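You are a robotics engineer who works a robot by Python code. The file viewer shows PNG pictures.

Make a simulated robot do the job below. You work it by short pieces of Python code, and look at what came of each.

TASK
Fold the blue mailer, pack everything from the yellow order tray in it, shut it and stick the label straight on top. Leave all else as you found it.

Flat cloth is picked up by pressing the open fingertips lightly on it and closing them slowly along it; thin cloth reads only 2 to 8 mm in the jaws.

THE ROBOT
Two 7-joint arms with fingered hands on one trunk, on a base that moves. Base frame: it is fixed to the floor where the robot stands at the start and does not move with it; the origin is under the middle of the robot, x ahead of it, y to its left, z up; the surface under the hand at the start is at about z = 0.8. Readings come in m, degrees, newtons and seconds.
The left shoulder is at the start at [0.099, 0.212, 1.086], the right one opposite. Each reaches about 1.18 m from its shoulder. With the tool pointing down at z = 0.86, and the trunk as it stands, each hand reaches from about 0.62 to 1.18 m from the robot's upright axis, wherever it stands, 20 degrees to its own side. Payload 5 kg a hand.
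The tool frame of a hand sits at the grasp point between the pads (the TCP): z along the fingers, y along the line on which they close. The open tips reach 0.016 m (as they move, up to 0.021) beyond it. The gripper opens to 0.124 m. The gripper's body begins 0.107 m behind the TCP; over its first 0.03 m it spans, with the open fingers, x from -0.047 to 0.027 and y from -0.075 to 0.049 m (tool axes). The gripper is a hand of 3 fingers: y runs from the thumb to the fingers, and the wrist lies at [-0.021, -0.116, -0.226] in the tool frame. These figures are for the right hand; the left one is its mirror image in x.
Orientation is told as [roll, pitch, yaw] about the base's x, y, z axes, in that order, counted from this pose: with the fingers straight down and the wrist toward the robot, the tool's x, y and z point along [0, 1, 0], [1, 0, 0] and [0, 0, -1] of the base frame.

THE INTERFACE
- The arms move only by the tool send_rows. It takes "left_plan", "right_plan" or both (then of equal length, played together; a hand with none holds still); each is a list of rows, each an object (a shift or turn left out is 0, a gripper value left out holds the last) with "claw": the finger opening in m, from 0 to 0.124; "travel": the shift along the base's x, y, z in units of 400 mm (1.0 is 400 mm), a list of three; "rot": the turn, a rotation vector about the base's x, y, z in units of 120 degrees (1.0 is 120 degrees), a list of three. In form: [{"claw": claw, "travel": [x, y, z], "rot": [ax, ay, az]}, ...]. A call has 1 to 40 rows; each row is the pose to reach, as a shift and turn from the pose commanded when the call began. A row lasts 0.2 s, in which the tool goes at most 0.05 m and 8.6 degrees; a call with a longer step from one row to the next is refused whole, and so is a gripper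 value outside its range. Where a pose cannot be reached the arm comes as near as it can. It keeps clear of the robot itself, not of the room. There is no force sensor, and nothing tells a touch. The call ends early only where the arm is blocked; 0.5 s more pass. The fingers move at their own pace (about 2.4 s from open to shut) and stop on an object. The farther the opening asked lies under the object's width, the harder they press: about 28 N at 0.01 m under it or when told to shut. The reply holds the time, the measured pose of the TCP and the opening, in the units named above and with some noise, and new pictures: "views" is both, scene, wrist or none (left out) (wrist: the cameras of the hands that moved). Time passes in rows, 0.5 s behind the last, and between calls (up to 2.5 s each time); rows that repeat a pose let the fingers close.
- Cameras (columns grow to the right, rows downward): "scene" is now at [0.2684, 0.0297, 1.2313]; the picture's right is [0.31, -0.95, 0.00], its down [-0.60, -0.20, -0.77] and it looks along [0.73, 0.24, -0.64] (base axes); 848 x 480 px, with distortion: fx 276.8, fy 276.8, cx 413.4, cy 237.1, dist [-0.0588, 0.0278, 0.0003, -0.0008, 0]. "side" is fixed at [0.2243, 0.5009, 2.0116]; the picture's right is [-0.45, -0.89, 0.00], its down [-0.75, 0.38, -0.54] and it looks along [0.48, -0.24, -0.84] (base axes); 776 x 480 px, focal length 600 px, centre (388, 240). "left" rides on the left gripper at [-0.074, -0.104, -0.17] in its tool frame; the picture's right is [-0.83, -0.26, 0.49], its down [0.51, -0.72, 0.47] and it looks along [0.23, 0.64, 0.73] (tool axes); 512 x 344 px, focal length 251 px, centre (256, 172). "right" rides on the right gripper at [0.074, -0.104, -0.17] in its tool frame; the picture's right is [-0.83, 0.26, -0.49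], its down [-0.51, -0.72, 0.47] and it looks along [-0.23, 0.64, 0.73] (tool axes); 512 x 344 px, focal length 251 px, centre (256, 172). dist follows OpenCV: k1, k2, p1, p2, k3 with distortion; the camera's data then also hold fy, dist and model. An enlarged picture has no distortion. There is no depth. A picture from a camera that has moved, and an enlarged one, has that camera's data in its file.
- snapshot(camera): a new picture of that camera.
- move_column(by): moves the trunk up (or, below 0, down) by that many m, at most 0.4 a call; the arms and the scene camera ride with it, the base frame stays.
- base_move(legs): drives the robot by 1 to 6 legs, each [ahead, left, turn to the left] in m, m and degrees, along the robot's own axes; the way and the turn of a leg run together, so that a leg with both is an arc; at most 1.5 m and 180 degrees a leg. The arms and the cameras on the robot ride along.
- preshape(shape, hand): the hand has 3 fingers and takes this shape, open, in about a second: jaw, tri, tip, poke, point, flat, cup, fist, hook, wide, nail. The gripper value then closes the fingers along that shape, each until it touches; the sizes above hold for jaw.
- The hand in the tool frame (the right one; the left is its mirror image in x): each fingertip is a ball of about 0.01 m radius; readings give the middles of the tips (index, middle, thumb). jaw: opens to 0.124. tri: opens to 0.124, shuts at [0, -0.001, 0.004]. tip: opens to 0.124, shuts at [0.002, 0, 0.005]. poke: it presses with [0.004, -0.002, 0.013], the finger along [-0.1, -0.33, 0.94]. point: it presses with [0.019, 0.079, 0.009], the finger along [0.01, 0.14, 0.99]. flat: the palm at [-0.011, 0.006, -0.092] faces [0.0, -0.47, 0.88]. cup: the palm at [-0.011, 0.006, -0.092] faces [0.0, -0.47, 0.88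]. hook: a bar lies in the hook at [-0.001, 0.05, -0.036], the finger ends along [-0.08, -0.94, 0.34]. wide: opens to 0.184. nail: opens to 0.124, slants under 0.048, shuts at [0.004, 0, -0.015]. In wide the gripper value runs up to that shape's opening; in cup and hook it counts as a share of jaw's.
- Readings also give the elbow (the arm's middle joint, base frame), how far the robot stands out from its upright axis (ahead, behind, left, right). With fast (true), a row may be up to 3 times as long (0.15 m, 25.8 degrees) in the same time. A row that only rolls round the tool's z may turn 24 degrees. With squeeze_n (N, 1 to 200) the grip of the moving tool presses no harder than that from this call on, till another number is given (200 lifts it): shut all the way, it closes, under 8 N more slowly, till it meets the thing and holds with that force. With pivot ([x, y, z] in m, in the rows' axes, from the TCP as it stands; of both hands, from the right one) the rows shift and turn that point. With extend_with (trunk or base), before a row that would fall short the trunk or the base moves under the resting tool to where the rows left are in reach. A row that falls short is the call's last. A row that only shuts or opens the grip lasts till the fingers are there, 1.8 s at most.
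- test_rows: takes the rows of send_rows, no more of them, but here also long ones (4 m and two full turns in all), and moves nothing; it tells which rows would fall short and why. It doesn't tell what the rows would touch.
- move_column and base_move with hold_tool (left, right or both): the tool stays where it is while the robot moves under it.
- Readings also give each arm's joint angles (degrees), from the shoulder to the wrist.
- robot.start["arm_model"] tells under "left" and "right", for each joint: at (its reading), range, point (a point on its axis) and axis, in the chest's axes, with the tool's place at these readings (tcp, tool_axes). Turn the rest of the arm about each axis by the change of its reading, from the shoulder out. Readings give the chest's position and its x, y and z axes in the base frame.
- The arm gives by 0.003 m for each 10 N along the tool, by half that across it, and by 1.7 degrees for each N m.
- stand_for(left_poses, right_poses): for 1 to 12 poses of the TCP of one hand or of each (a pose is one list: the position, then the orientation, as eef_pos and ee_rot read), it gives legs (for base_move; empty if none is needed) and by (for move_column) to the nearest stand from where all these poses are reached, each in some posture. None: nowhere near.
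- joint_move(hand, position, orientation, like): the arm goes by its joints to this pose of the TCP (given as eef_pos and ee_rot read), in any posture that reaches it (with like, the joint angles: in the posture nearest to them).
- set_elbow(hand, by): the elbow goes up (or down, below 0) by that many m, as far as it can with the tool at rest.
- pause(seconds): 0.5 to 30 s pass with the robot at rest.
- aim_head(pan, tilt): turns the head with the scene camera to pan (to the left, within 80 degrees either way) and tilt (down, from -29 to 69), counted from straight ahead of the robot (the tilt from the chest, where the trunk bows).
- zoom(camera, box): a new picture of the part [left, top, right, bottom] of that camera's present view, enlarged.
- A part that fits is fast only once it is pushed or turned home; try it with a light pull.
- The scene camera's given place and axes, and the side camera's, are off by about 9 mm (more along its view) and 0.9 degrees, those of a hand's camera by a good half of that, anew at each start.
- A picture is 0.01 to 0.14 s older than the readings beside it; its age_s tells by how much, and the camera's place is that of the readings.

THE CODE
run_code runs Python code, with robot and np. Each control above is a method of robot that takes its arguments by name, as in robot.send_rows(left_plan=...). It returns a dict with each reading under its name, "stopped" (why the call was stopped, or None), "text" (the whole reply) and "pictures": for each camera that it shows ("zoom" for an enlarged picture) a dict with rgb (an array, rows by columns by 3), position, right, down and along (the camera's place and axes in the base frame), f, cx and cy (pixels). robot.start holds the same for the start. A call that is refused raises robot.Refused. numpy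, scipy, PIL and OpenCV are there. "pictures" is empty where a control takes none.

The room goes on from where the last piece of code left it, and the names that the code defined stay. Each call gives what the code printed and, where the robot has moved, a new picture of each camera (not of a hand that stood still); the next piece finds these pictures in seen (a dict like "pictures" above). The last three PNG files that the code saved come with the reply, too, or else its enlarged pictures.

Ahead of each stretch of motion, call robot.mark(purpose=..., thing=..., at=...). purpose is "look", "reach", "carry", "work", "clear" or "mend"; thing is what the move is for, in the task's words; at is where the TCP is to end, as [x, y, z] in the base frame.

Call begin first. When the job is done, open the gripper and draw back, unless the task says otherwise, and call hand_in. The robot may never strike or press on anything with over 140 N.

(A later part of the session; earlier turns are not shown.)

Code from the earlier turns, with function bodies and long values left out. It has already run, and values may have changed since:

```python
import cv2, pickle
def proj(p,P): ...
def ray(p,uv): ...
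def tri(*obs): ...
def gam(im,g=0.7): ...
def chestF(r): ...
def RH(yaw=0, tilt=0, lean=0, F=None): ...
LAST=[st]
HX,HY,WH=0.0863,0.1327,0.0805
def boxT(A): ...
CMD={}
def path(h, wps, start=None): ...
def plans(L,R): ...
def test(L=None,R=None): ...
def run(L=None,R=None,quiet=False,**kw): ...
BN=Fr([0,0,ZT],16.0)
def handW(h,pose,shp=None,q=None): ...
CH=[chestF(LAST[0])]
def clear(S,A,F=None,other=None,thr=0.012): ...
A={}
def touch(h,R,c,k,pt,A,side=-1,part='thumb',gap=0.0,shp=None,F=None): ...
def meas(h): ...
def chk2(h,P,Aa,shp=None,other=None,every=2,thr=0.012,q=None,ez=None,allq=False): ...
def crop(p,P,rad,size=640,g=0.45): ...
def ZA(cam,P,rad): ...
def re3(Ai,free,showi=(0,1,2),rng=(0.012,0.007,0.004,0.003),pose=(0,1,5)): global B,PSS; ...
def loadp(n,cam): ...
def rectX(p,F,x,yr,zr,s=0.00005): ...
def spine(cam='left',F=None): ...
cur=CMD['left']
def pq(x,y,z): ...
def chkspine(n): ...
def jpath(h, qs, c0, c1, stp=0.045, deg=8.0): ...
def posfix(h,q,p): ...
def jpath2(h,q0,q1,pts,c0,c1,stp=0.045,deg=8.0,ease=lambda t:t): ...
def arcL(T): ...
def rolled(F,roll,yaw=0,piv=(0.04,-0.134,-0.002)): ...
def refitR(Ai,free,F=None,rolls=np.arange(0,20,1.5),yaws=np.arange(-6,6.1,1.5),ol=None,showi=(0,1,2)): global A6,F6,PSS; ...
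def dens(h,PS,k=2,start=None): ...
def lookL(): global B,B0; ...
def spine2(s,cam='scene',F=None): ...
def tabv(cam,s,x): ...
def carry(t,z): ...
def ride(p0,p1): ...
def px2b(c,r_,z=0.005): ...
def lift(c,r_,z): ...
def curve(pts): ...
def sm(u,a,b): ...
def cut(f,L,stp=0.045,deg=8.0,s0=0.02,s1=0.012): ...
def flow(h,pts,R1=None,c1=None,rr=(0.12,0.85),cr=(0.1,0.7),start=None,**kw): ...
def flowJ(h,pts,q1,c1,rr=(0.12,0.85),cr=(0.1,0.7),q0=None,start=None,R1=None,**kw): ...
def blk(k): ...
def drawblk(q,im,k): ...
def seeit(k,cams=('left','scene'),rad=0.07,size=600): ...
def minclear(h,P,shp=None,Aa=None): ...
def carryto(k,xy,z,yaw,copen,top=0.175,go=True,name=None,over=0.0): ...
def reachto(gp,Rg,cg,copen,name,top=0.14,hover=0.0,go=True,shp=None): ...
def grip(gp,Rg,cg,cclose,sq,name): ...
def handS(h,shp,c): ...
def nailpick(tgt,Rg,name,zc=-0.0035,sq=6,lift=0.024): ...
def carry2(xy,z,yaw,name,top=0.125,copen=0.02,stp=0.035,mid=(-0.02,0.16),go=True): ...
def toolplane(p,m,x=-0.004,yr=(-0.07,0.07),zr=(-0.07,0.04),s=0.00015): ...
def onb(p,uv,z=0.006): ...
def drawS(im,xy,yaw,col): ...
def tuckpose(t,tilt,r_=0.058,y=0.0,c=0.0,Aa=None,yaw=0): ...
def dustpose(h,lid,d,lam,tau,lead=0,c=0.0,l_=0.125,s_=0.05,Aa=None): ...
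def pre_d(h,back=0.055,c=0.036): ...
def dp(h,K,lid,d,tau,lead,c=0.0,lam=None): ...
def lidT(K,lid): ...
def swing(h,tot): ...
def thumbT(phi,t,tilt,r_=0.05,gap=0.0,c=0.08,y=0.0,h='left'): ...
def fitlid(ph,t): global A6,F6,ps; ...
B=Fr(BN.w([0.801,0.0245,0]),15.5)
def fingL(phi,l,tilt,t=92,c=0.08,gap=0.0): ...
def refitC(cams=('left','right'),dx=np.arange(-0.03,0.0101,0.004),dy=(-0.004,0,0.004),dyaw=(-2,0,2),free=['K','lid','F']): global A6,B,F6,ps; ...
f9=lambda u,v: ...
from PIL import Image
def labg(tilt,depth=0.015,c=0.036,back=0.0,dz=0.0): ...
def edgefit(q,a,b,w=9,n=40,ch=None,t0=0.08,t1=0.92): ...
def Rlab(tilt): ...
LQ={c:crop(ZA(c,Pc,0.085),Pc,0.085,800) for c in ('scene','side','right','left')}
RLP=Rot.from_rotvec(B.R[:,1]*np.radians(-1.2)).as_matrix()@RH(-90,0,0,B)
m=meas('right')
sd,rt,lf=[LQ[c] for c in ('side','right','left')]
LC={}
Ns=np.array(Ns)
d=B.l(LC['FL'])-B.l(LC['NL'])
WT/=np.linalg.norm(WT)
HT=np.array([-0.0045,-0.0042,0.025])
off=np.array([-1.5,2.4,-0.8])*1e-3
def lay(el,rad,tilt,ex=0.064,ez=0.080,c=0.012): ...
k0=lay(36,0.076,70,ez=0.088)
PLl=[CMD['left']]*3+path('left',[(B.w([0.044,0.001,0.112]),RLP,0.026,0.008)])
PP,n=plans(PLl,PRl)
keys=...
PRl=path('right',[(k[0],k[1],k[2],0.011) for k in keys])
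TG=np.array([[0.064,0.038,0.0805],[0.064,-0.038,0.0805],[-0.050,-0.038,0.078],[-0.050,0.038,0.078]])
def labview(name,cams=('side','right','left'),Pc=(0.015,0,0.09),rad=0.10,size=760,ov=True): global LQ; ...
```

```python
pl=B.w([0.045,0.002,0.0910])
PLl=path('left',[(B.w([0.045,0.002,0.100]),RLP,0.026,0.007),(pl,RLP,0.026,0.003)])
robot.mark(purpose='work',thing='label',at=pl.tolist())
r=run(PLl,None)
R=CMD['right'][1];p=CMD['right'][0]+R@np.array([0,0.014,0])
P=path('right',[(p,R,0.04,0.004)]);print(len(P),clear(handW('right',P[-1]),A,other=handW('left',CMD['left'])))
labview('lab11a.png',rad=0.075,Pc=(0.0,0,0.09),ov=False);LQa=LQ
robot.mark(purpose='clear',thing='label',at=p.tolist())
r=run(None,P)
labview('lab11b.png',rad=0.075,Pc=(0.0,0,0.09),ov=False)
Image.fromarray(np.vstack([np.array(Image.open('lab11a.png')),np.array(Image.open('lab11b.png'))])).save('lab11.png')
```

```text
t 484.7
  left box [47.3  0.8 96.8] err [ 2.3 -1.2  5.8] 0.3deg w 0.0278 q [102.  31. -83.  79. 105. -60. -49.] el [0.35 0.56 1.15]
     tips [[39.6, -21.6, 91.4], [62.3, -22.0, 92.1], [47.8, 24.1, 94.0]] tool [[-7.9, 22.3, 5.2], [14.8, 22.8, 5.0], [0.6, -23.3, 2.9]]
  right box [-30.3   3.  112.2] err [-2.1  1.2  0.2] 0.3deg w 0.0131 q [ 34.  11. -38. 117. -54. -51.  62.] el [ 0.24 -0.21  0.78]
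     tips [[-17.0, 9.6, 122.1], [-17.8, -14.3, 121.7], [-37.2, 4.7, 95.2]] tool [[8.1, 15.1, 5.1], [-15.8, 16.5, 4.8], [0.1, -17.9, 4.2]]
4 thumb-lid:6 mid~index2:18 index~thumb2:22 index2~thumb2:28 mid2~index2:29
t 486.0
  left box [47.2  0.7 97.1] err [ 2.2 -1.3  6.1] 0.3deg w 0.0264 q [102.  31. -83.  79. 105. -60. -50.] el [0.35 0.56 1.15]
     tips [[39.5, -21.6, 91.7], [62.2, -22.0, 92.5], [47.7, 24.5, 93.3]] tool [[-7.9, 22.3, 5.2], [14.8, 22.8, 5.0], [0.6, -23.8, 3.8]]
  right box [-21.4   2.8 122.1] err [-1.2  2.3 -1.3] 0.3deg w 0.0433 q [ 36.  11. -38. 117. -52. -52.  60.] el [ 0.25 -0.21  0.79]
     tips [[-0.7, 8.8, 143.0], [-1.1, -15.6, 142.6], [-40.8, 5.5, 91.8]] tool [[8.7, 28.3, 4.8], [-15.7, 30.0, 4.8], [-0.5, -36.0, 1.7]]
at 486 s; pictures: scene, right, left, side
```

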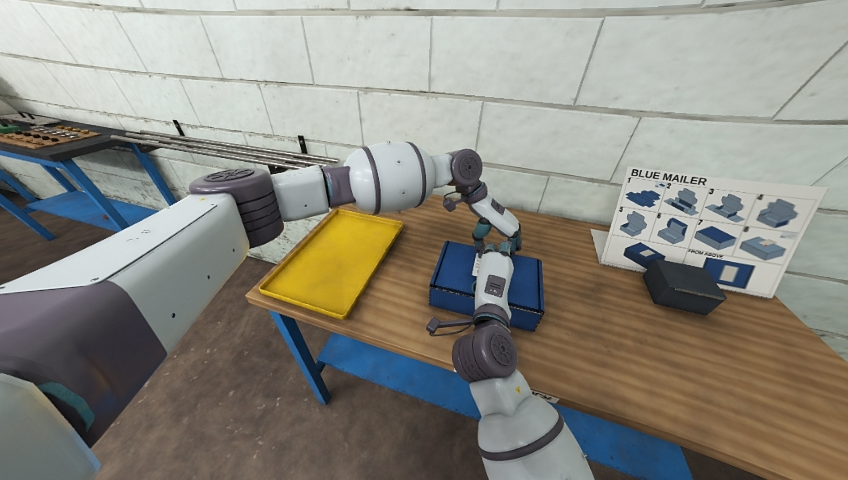

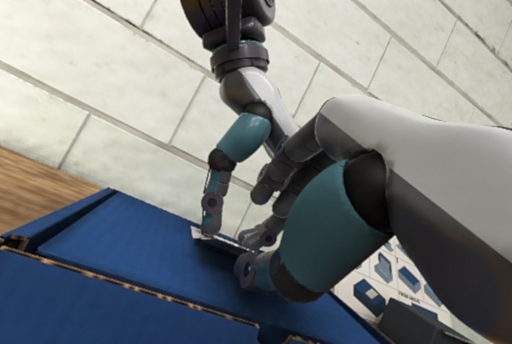

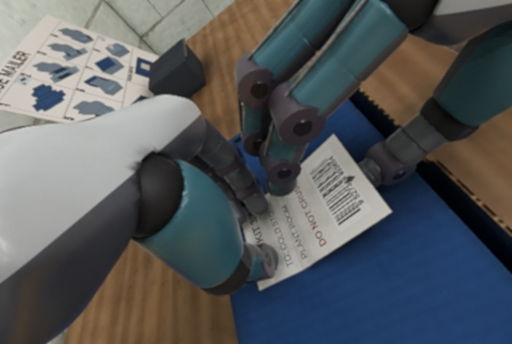

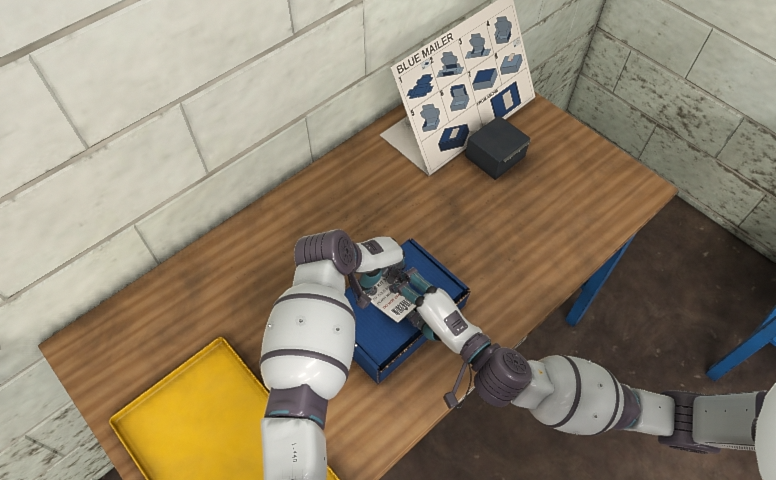

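View /workdir/runs/start0/lab11.png

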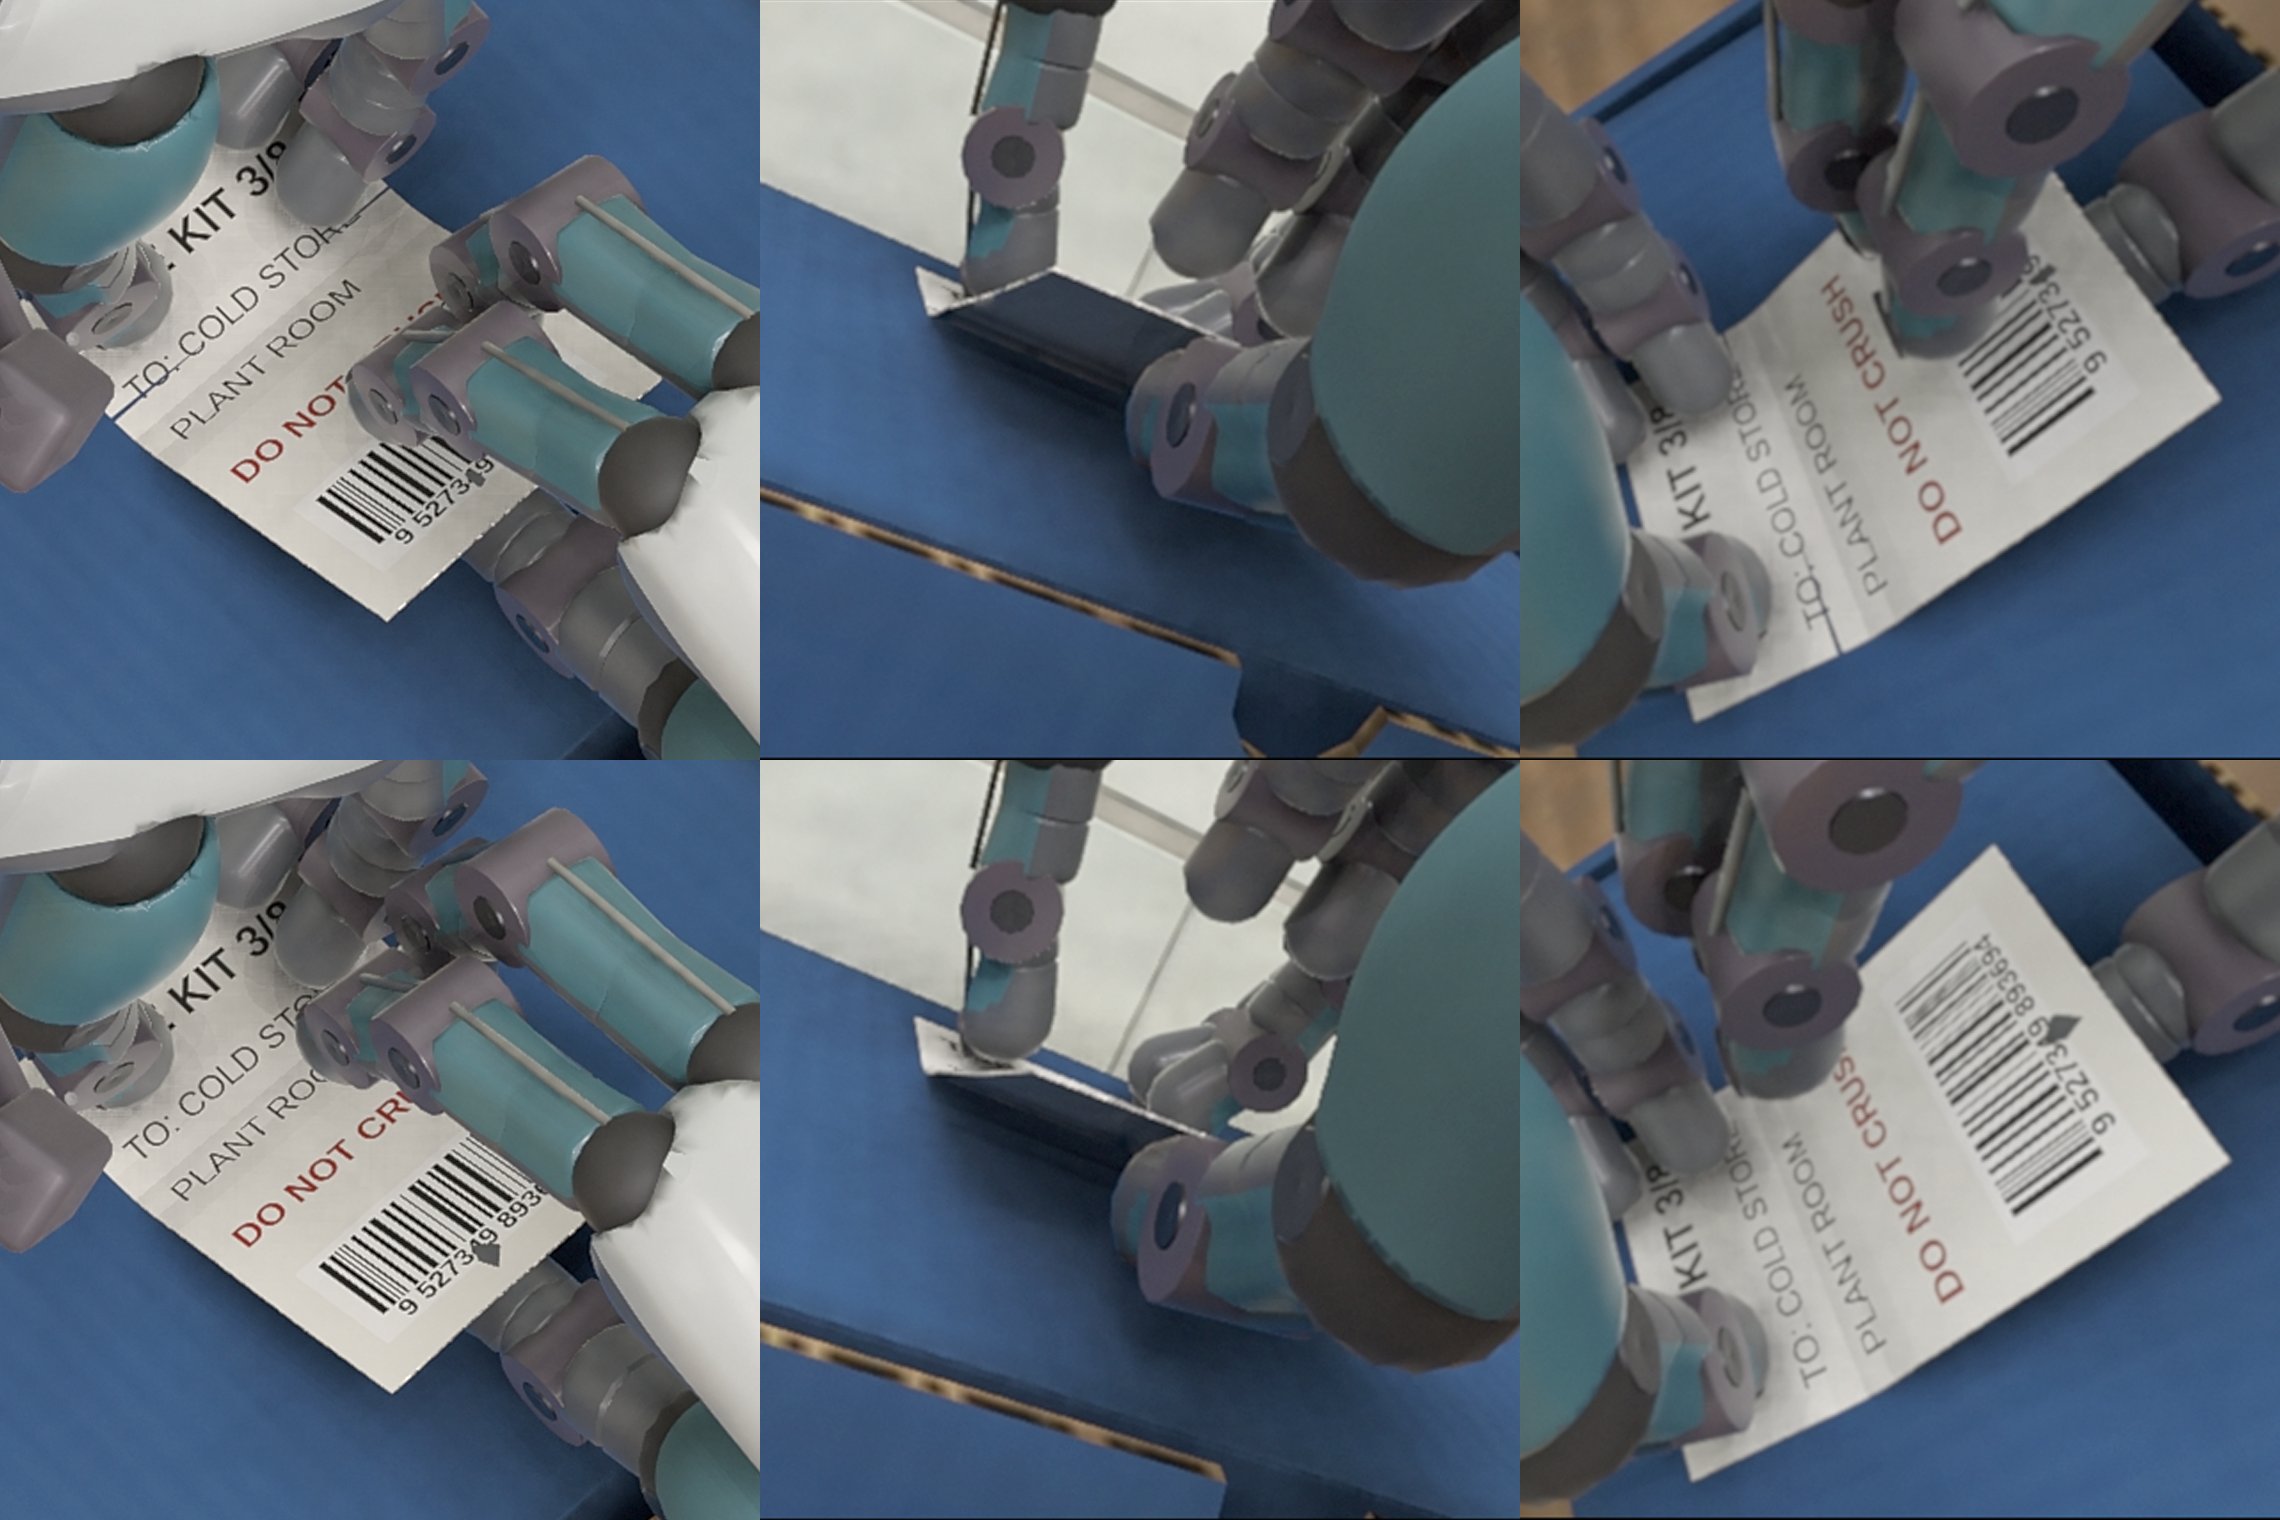

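```python
CH[0]=chestF(LAST[0]);HT=np.array([-0.0045,-0.0042,0.028]);off=np.array([-1.6,1.8,-0.5])*1e-3
def peel(el,tilt,back=0.0,c=0.012,dz=0.0):
    R=Rlab(tilt);H=B.w(np.array([0.029-0.038*np.cos(np.radians(el))-back,0.001,0.080+0.038*np.sin(np.radians(el))+dz])-off);return [H-R@HT,R,c]
print('earlier pose',np.round(B.l(PRl[-1][0])*1000,1),'model',np.round(B.l(peel(19,55)[0])*1000,1))
k1=peel(15,50);k1[0]=k1[0]
keys=[peel(17,52),peel(11,44),peel(7,36),peel(5,28,0.001),peel(5,28,0.007)]
P=path('right',[(keys[0][0],keys[0][1],0.012,0.005)]+[(k[0],k[1],0.012,0.012) for k in keys[1:4]]+[(keys[4][0],keys[4][1],0.012,0.002)])
o=handW('left',meas('left'))
for i,p in enumerate(P): print(i,np.round(B.l(p[0])*1000,1),round(p[2],3),'thumb',np.round(B.l(p[0]+p[1]@np.array([0,-0.012-p[2]/2,0.004]))*1000,1),clear(handW('right',p),A,other=o,thr=0.012))
test(None,P)
```

```text
earlier pose [-28.2   1.8 112. ] model [-25.6   3.4 112.7]
0 [-21.8   1.5 119.8] 0.031 thumb [-34.5   4.   95.4] thumb-lid:7 mid~index2:24 index~thumb2:27 mid~index:29
1 [-23.4   2.4 116.1] 0.021 thumb [-33.8   4.5  95.7] thumb-lid:7 mid~index2:27 mid~index:29
2 [-25.    3.4 112.5] 0.012 thumb [-32.8   5.   95.9] thumb-lid:7
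3 [-23.9   3.4 111.8] 0.012 thumb [-32.9   5.   95.8] thumb-lid:7 mid~index:29 mid~index2:29
4 [-22.8   3.4 111.1] 0.012 thumb [-32.9   5.   95.7] thumb-lid:7 mid~index:28 mid~index2:28
5 [-21.3   3.4 110.8] 0.012 thumb [-32.5   5.   96.2] thumb-lid:7 mid~index:26 mid~index2:26
6 [-19.8   3.4 110.5] 0.012 thumb [-32.    5.   96.7] thumb-lid:7 mid~index:25 mid~index2:25 index2~thumb2:30 index~thumb:30 index~thumb2:30
7 [-18.6   3.4 110.6] 0.012 thumb [-31.7   5.   97.7] thumb-lid:9 mid~index:23 mid~index2:24 index2~thumb2:25 index~thumb:29 index~thumb2:29 mid2~palm:29
8 [-17.3   3.4 110.7] 0.012 thumb [-31.3   5.   98.7] thumb-lid:10 index2~thumb2:21 mid~index:22 mid~index2:23 mid2~palm:23 mid2~index2:25 index2~palm:25
9 [-19.3   3.4 110.7] 0.012 thumb [-33.3   5.   98.7] thumb-lid:10 index2~thumb2:22 mid~index:24 mid~index2:25 mid2~palm:25 mid2~index2:27 index2~palm:27
10 [-21.3   3.4 110.7] 0.012 thumb [-35.3   5.   98.7] thumb-lid:10 index2~thumb2:24 mid~index:26 mid~index2:27 mid2~palm:27 mid2~index2:29 index2~palm:29
11 [-23.3   3.4 110.7] 0.012 thumb [-37.3   5.   98.7] thumb-lid:10 index2~thumb2:26 mid~index:28 mid~index2:28 mid2~palm:29
12 every row is in reach
right fingertips at the last pose, as now bent (base frame): [[0.721, 0.245, 0.922], [0.727, 0.221, 0.922], [0.665, 0.225, 0.893]]
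at 486 s; pictures: scene, side
```

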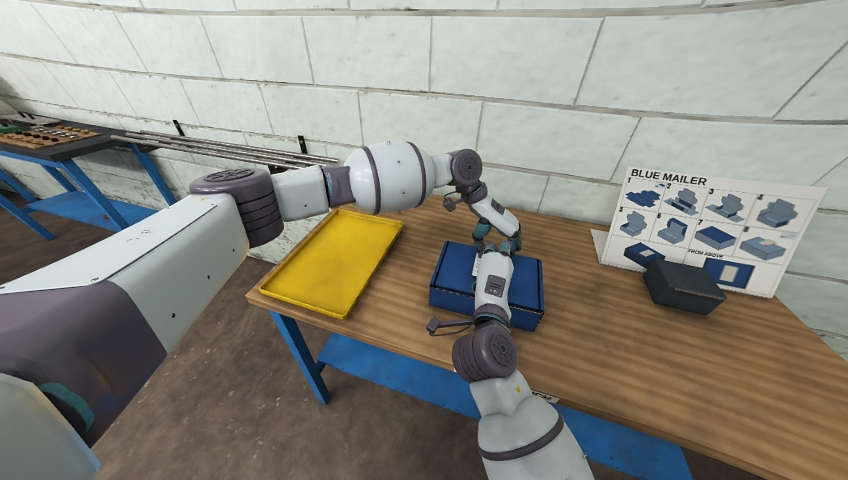

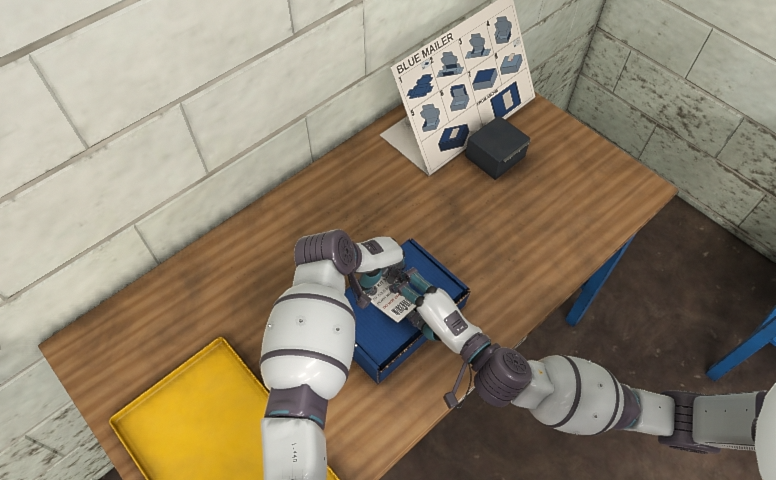

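```python
def peel(el,tilt,back=0.0,c=0.012,dz=0.0):
    R=Rlab(tilt);H=B.w(np.array([0.026-0.038*np.cos(np.radians(el))-back,-0.0006,0.080+0.038*np.sin(np.radians(el))+dz])-off);return [H-R@HT,R,c]
keys=[peel(16,51),peel(11,43),peel(7,35),peel(4,28,0.001),peel(4,28,0.007)]
P=path('right',[(keys[0][0],keys[0][1],0.012,0.005)]+[(k[0],k[1],0.012,0.035) for k in keys[1:4]]+[(keys[4][0],keys[4][1],0.012,0.002)]);print(len(P))
robot.mark(purpose='mend',thing='label',at=P[-1][0].tolist())
r=run(None,P)
labview('lab12.png',rad=0.075,Pc=(0.0,0,0.09),ov=True)
```

```text
9
t 488.9
  left box [47.   0.8 97. ] err [ 2.  -1.2  6. ] 0.3deg w 0.0275 q [102.  31. -83.  79. 105. -60. -50.] el [0.35 0.56 1.15]
     tips [[39.1, -22.3, 91.7], [62.0, -21.9, 92.4], [46.4, 24.2, 93.8]] tool [[-8.1, 23.1, 5.1], [14.8, 22.8, 5.0], [-0.6, -23.4, 3.1]]
  right box [-29.5   4.4 109.5] err [-3.1  2.6 -0.5] 0.2deg w 0.0107 q [ 48.  12. -39. 119. -21. -80.  45.] el [ 0.34 -0.19  0.82]
     tips [[-12.5, 12.0, 112.7], [-14.5, -13.6, 112.0], [-43.7, 5.8, 97.7]] tool [[9.1, 15.7, 5.2], [-16.6, 16.0, 4.9], [-0.3, -18.1, 3.7]]
at 489 s; pictures: scene, right, side
```

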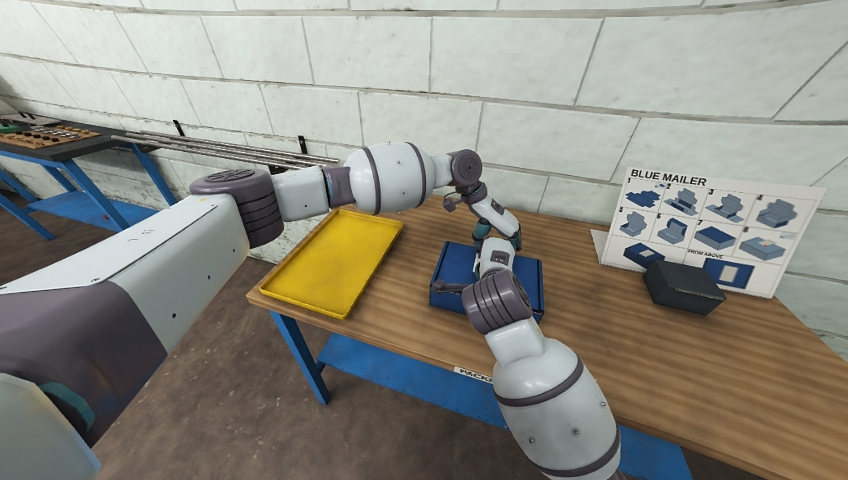

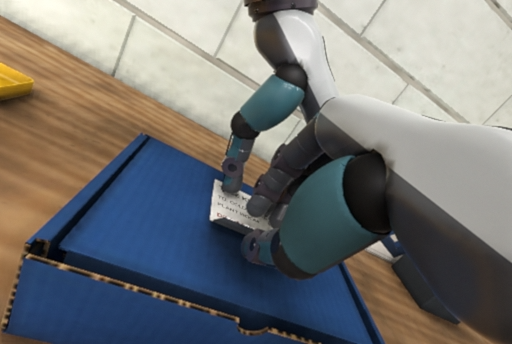

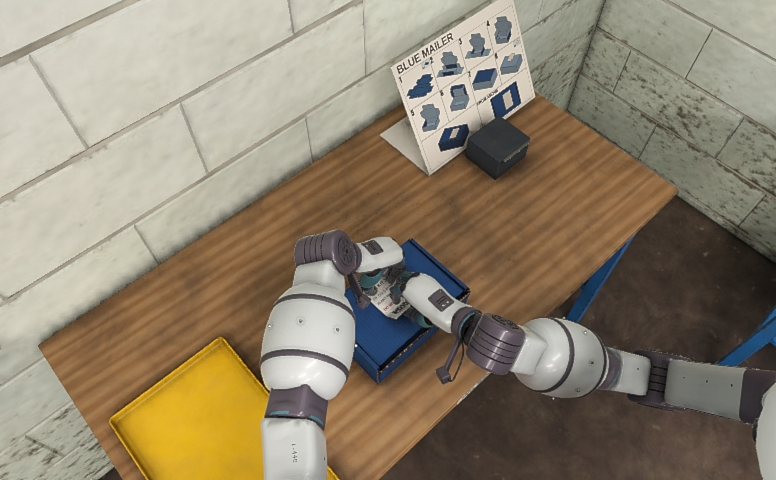

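View /workdir/runs/start0/lab12.png

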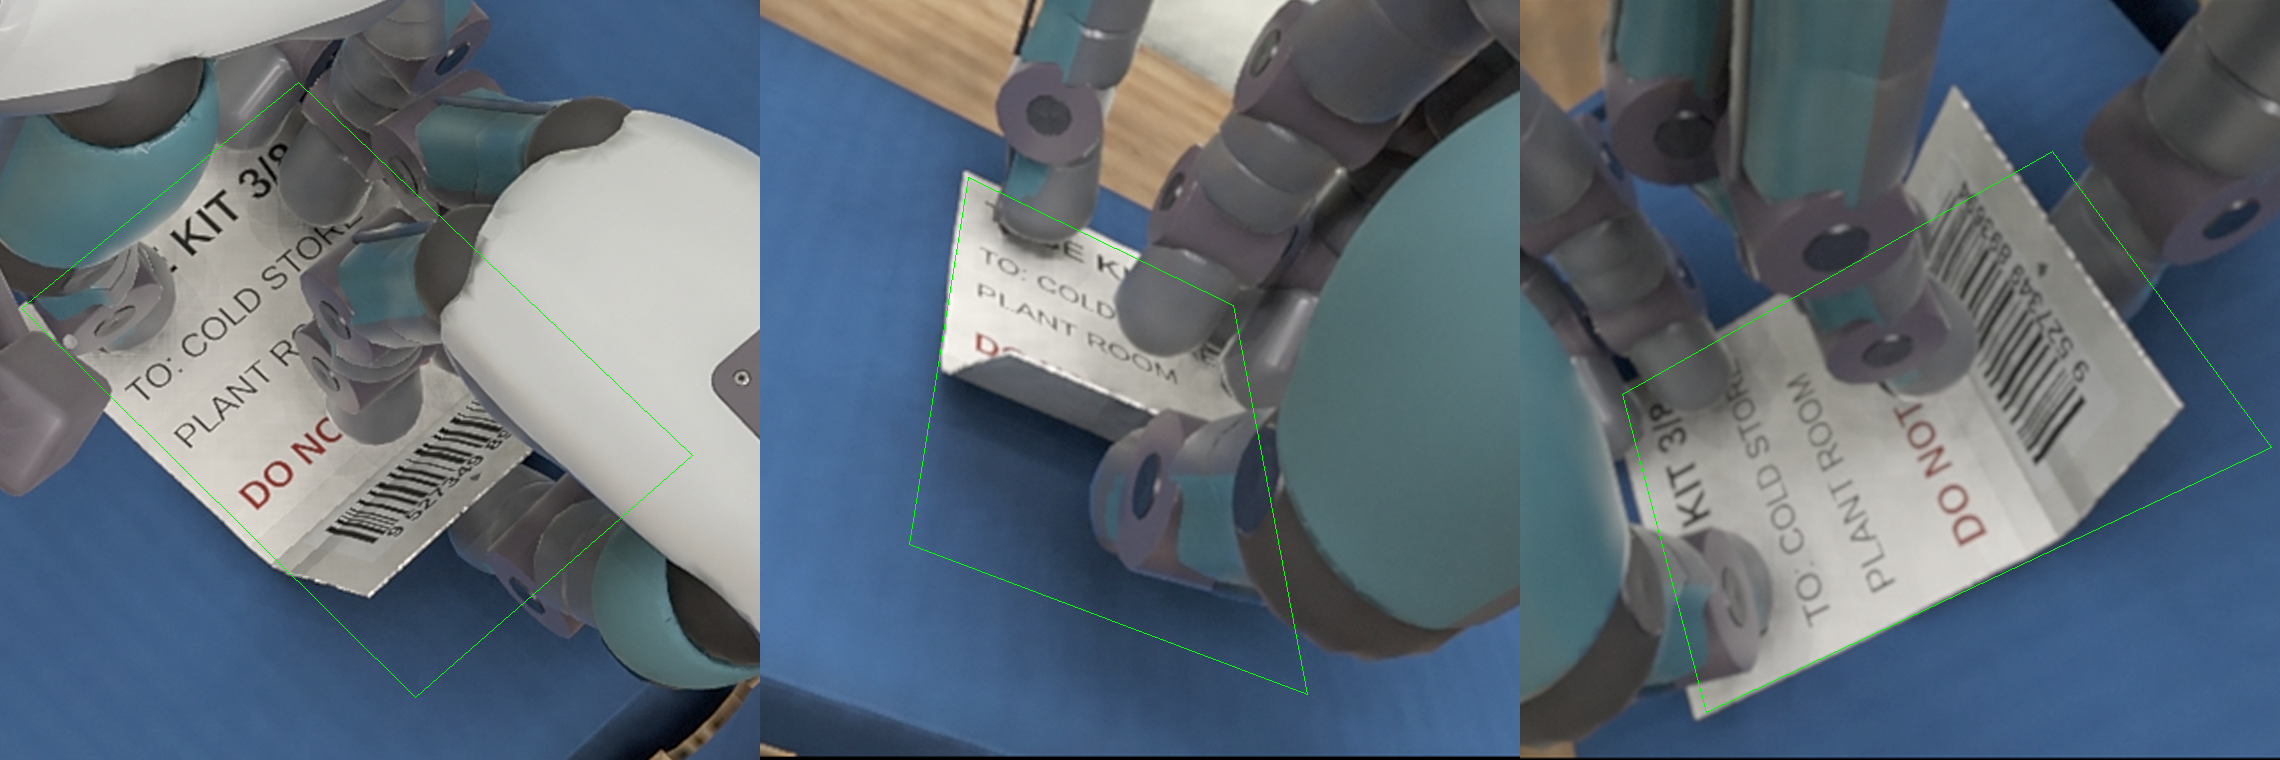

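```python
p=CMD['right'][0]+B.d([-0.010,0,-0.001])
P=path('right',[(p,None,0.012,0.0035)])
robot.mark(purpose='mend',thing='label',at=p.tolist())
r=run(None,P)
labview('lab13.png',rad=0.075,Pc=(0.0,0,0.09),ov=True)
```

```text
t 489.9
  left box [46.4  0.7 98.2] err [ 1.4 -1.3  7.2] 0.3deg w 0.0258 q [102.  31. -83.  79. 105. -60. -49.] el [0.35 0.56 1.16]
     tips [[38.6, -22.4, 92.9], [61.4, -22.0, 93.5], [46.3, 24.8, 94.4]] tool [[-8.1, 23.1, 5.1], [14.8, 22.8, 5.0], [-0.1, -24.1, 3.8]]
  right box [-37.9   2.3 109.1] err [-1.5  0.5  0.1] 0.2deg w 0.0122 q [ 47.  13. -40. 121. -21. -81.  46.] el [ 0.34 -0.19  0.82]
     tips [[-20.9, 9.9, 112.3], [-22.9, -15.7, 111.6], [-50.4, 3.2, 97.3]] tool [[9.1, 15.7, 5.2], [-16.6, 16.0, 4.9], [-0.7, -16.6, 4.5]]
at 490 s; pictures: scene, right, side
```

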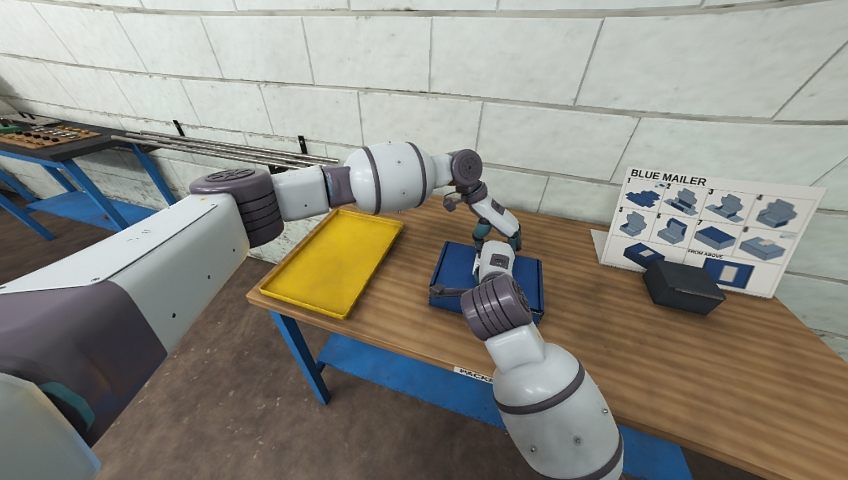

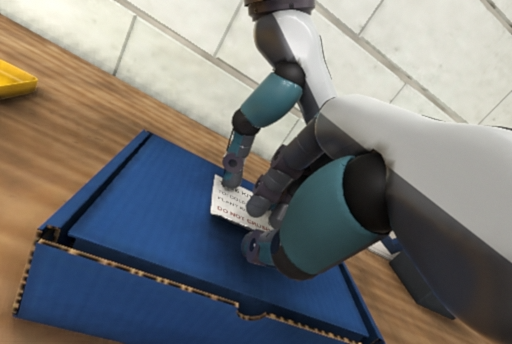

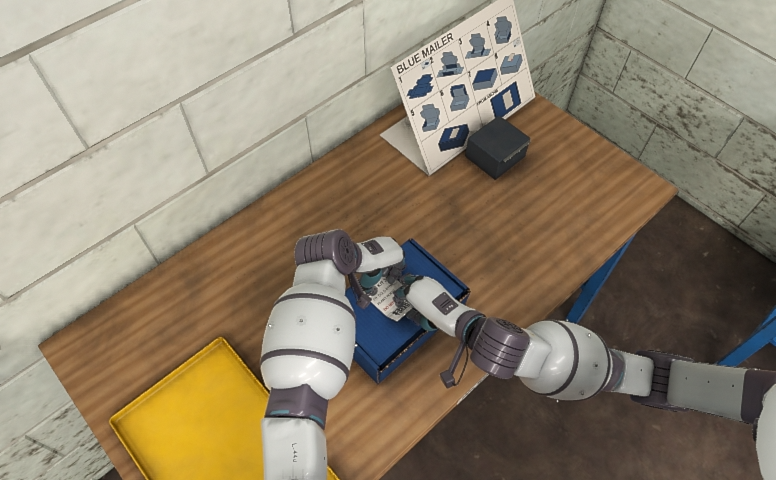

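View /workdir/runs/start0/lab13.png

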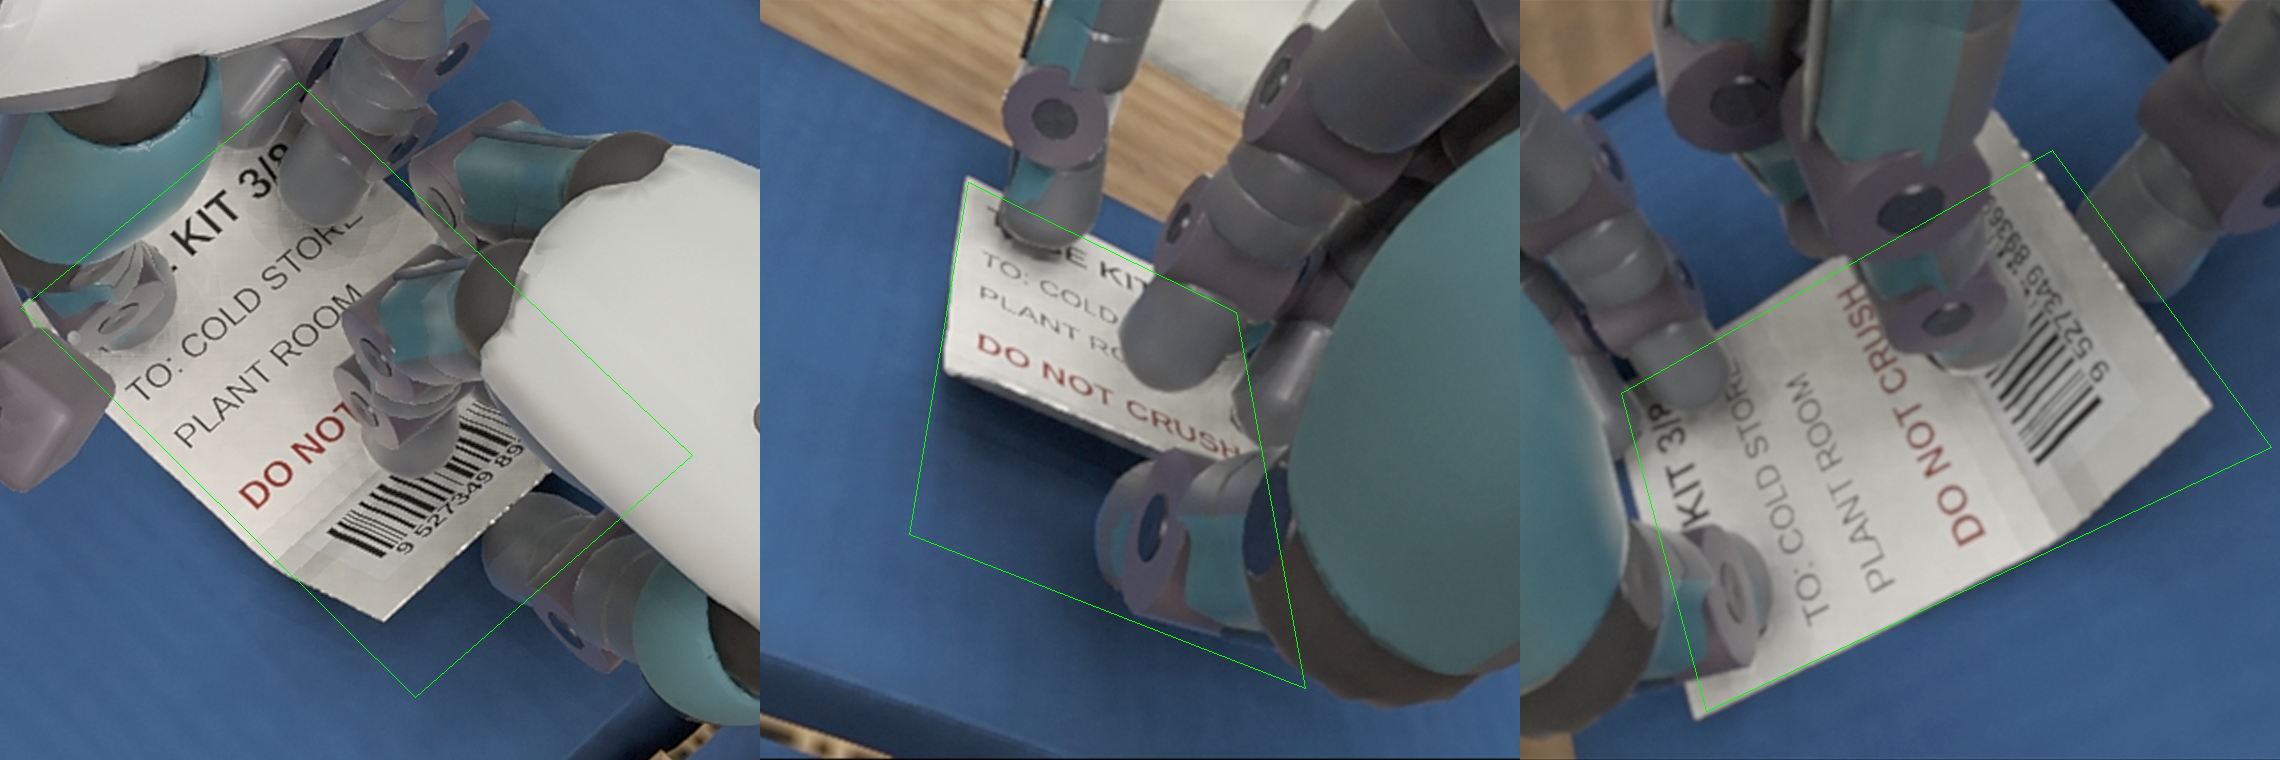

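```python
p=CMD['right'][0]+B.d([-0.018,0,0.003])
P=path('right',[(p,None,0.012,0.006)])
print(clear(handW('right',P[-1]),A,thr=0.015))
robot.mark(purpose='clear',thing='label',at=p.tolist())
r=run(None,P)
labview('lab14.png',rad=0.085,Pc=(0.0,0,0.09),ov=True)
```

```text
thumb-lid:12 thumb-tuck:12
t 491.1
  left box [46.3  0.4 97.9] err [ 1.3 -1.6  6.9] 0.3deg w 0.0273 q [102.  31. -83.  79. 105. -60. -50.] el [0.35 0.56 1.16]
     tips [[38.5, -22.7, 92.6], [61.4, -22.3, 93.3], [46.7, 25.1, 94.9]] tool [[-8.1, 23.1, 5.1], [14.8, 22.8, 5.0], [0.4, -24.7, 3.0]]
  right box [-56.4   4.4 111.4] err [-2.   2.6 -0.6] 0.2deg w 0.0122 q [ 46.  13. -40. 123. -22. -82.  46.] el [ 0.33 -0.19  0.82]
     tips [[-39.4, 12.0, 114.6], [-41.4, -13.6, 113.9], [-68.9, 5.2, 99.6]] tool [[9.1, 15.7, 5.2], [-16.6, 16.0, 4.9], [-0.7, -16.6, 4.5]]
at 491 s; pictures: scene, right, side
```

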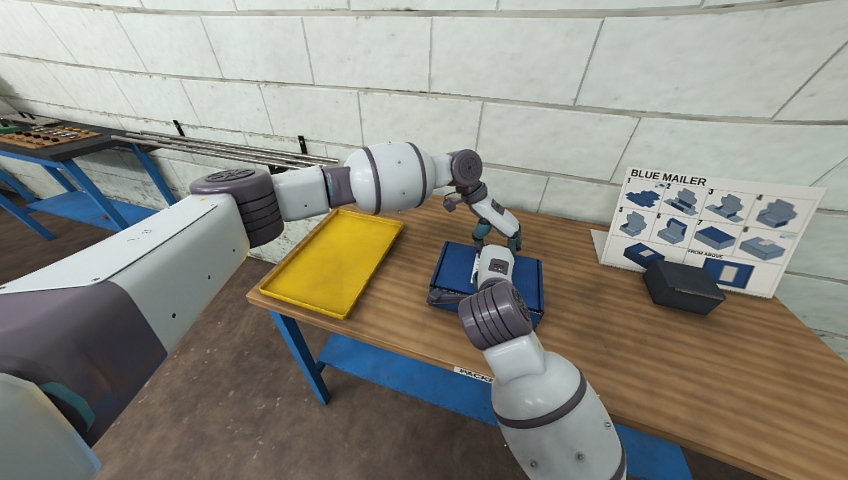

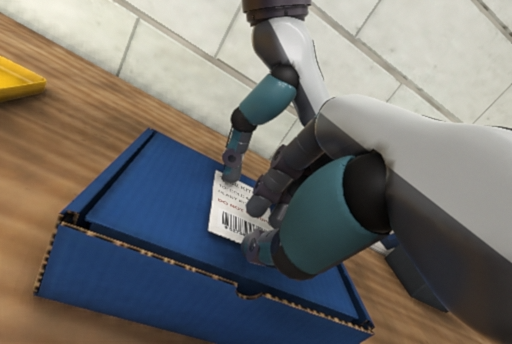

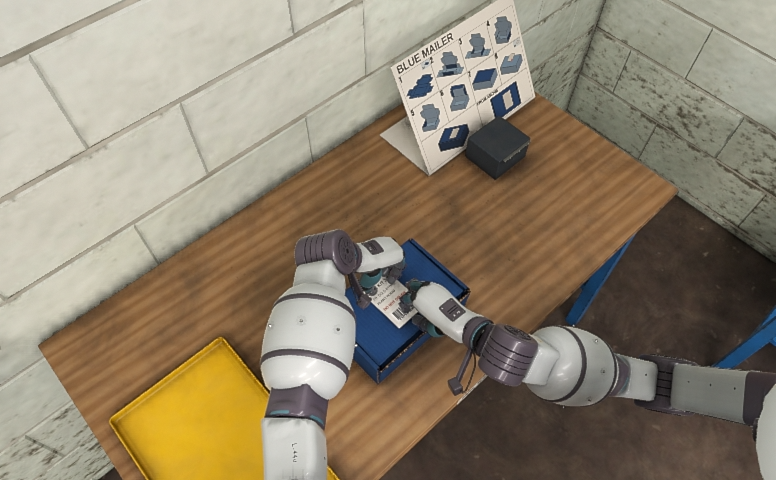

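View /workdir/runs/start0/lab14.png

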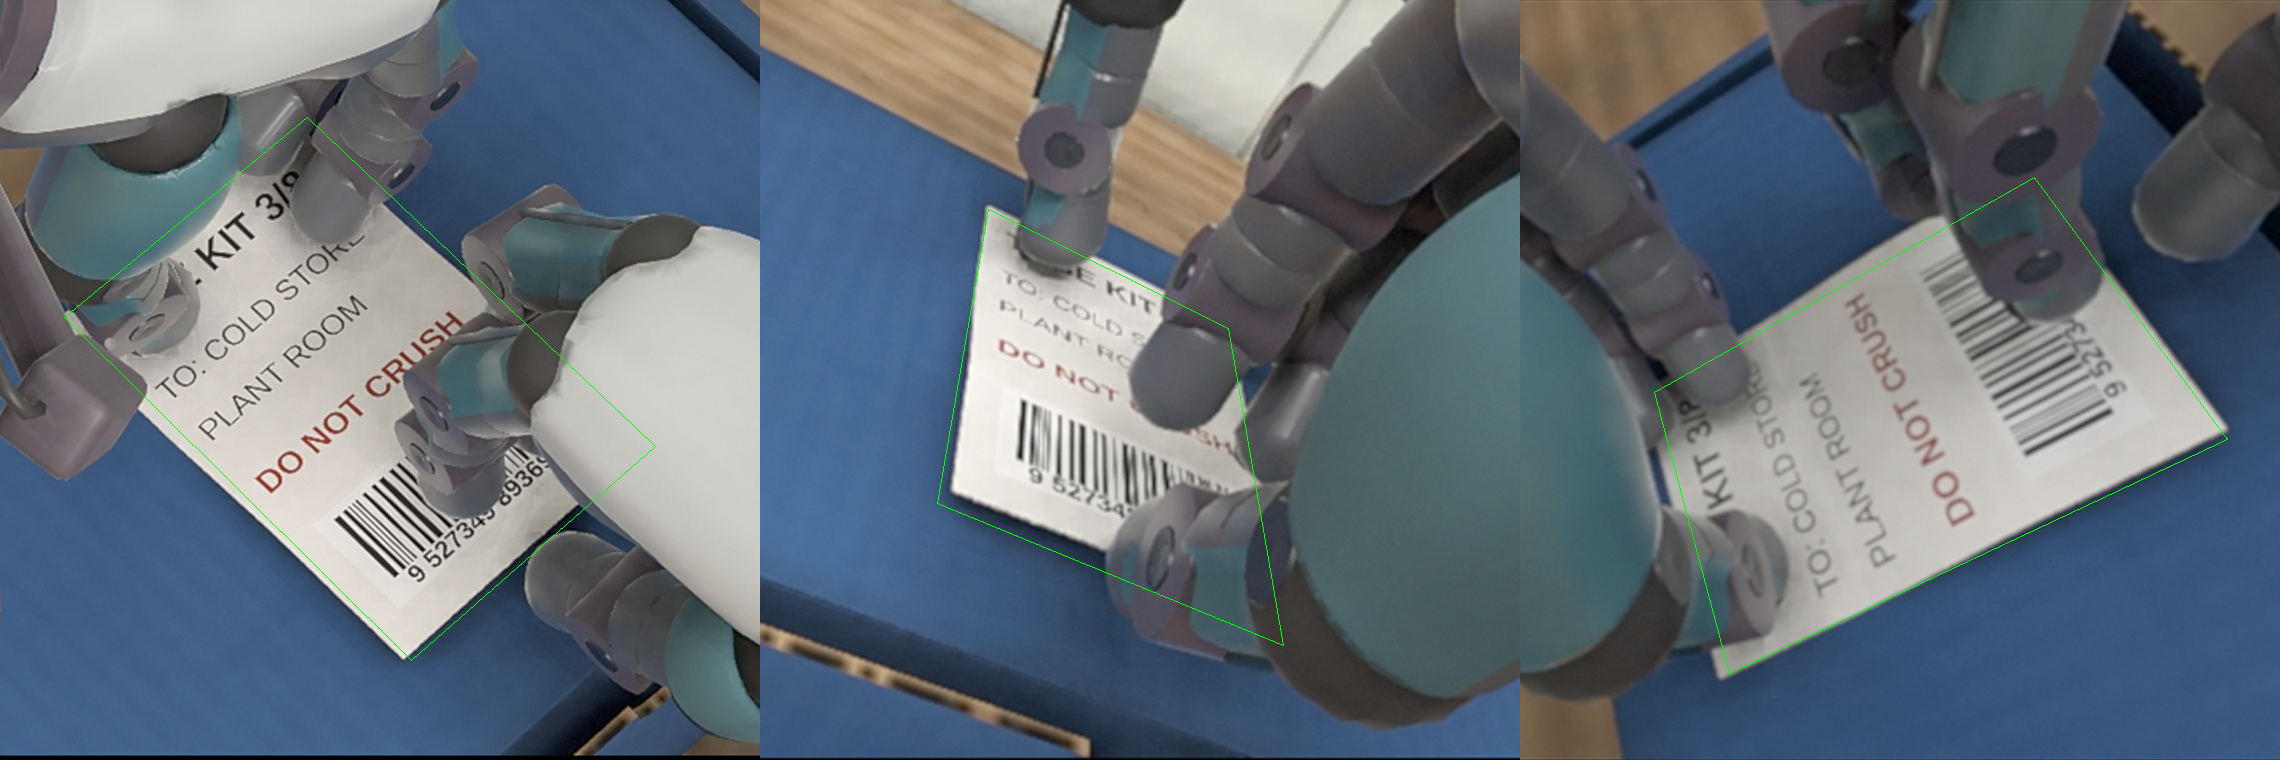

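```python
B0=B
refitC(('left','right'),dx=(-0.004,-0.002,0,0.002),dy=(-0.002,0,0.002),dyaw=(-1,0,1))
print(BN.l(B.o),B.yaw,np.round(B0.l(B.o)*1000,1))
T=boxT(A);lidtop=lambda x:(lambda t,n:t[2]-(x-t[0])*n[0]/n[2])(T['lid'][:3,:3]@np.array([0.1663,0,-0.002])+T['lid'][:3,3],T['lid'][:3,2])
print([(x,round(lidtop(x),4)) for x in (-0.07,-0.03,0.007,0.045,0.09)])
print('lid front',T['lid'][:3,:3]@np.array([0.3358,0,-0.001])+T['lid'][:3,3],'hinge',T['lid'][:3,:3]@np.array([0.1663,0,-0.001])+T['lid'][:3,3],'F top',T['F'][:3,:3]@np.array([-0.1675,0,-0.001])+T['F'][:3,3])
```

```text
(np.float64(661.9837807282422), 0, 0, 0)
n [301, 351, 89, 417] bench [0.7571 0.0252 0.    ] yaw 17.0 pitch 0.0 roll 0.0 K=85.3(0.4) lid=96.6(0.6) F=86.8(0.2)
v126.png
phi -1.8665329574497491
[0.7571 0.0252 0.    ] 17.042645879768635 [ 0.3 -0.5  0. ]
[(-0.07, np.float64(0.0744)), (-0.03, np.float64(0.0757)), (0.007, np.float64(0.0769)), (0.045, np.float64(0.0782)), (0.09, np.float64(0.0796))]
lid front [-0.0766  0.      0.0732] hinge [0.0929 0.     0.0787] F top [-0.0908  0.      0.0801]
at 491 s; pictures: none, as the robot has not moved
```

```python
CH[0]=chestF(LAST[0])
RB=RH(0,42,0,B)
pb=touch('right',RB,0.012,'F',(-(HX+0.058),0.008),A,side=-1,part='index+mid',gap=0.004,shp='jaw');pb[0]=pb[0]+B.d([0,0.002,0]);print(B.l(pb[0]))
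PRb=flow('right',[B.w([-0.105,0.002,0.125]),B.w([-0.142,0.002,0.10]),B.w([-0.134,0.002,0.062]),pb[0]],RB,0.012,rr=(0.1,0.85),stp=0.026)
chk2('right',PRb,A,thr=0.014,every=1)
def dab(x,zp,y=0.002):
    x0=B.l(cur[0][0])[0]
    P=flow('left',[B.w([x0,y,0.112]),B.w([(x0+x)/2,y,0.114]),B.w([x,y,0.112]),B.w([x,y,zp+0.008])],RLP,0.026,start=cur[0],stp=0.016)
    P+=path('left',[(B.w([x,y,zp]),RLP,0.026,0.004)],start=P[-1]);P+=[P[-1]];cur[0]=P[-1];return P
cur=[CMD['left']]
D1=dab(0.004,0.0895);D2=dab(-0.034,0.0882)
print(len(PRb),len(D1),len(D2));print([np.round(B.l(p[0])*1000).tolist() for p in D1])
n=max(len(PRb),len(D1)+1)
PLa=[CMD['left']]*(n-len(D1))+D1;PRa=PRb+[PRb[-1]]*(n-len(PRb))
for i in range(n): print(i,clear(handW('left',PLa[i]),A,other=handW('right',PRa[i]),thr=-1))
print('D2',clear(handW('left',D2[-1]),A,other=handW('right',PRa[-1]),thr=-1))
test(PLa,PRa)
```

```text
[-0.1221  0.0015  0.0486]
0 [ 44  13 -40 126 -24 -83  44] el0.81  thumb-F:12
4 [ 30  19 -44 127 -43 -63  53] el0.79  index-F:13 mid-F:13
5 [ 30  19 -44 125 -43 -61  54] el0.79  index-F:5 mid-F:5 mid2-F:13 index2-F:13
6 8 8
[[43.0, 2.0, 105.0], [34.0, 2.0, 113.0], [20.0, 2.0, 113.0], [7.0, 2.0, 110.0], [4.0, 2.0, 98.0], [4.0, 2.0, 94.0], [4.0, 2.0, 90.0], [4.0, 2.0, 90.0]]
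0 
1 
2 
3 
4 
5 
6 
7 
8 
D2 
9 every row is in reach
left fingertips at the last pose, as now bent (base frame): [[0.725, 0.211, 0.885], [0.747, 0.218, 0.886], [0.718, 0.259, 0.888]]
right fingertips at the last pose, as now bent (base frame): [[0.614, 0.213, 0.857], [0.621, 0.189, 0.857], [0.592, 0.197, 0.836]]
at 491 s; pictures: scene, side
```

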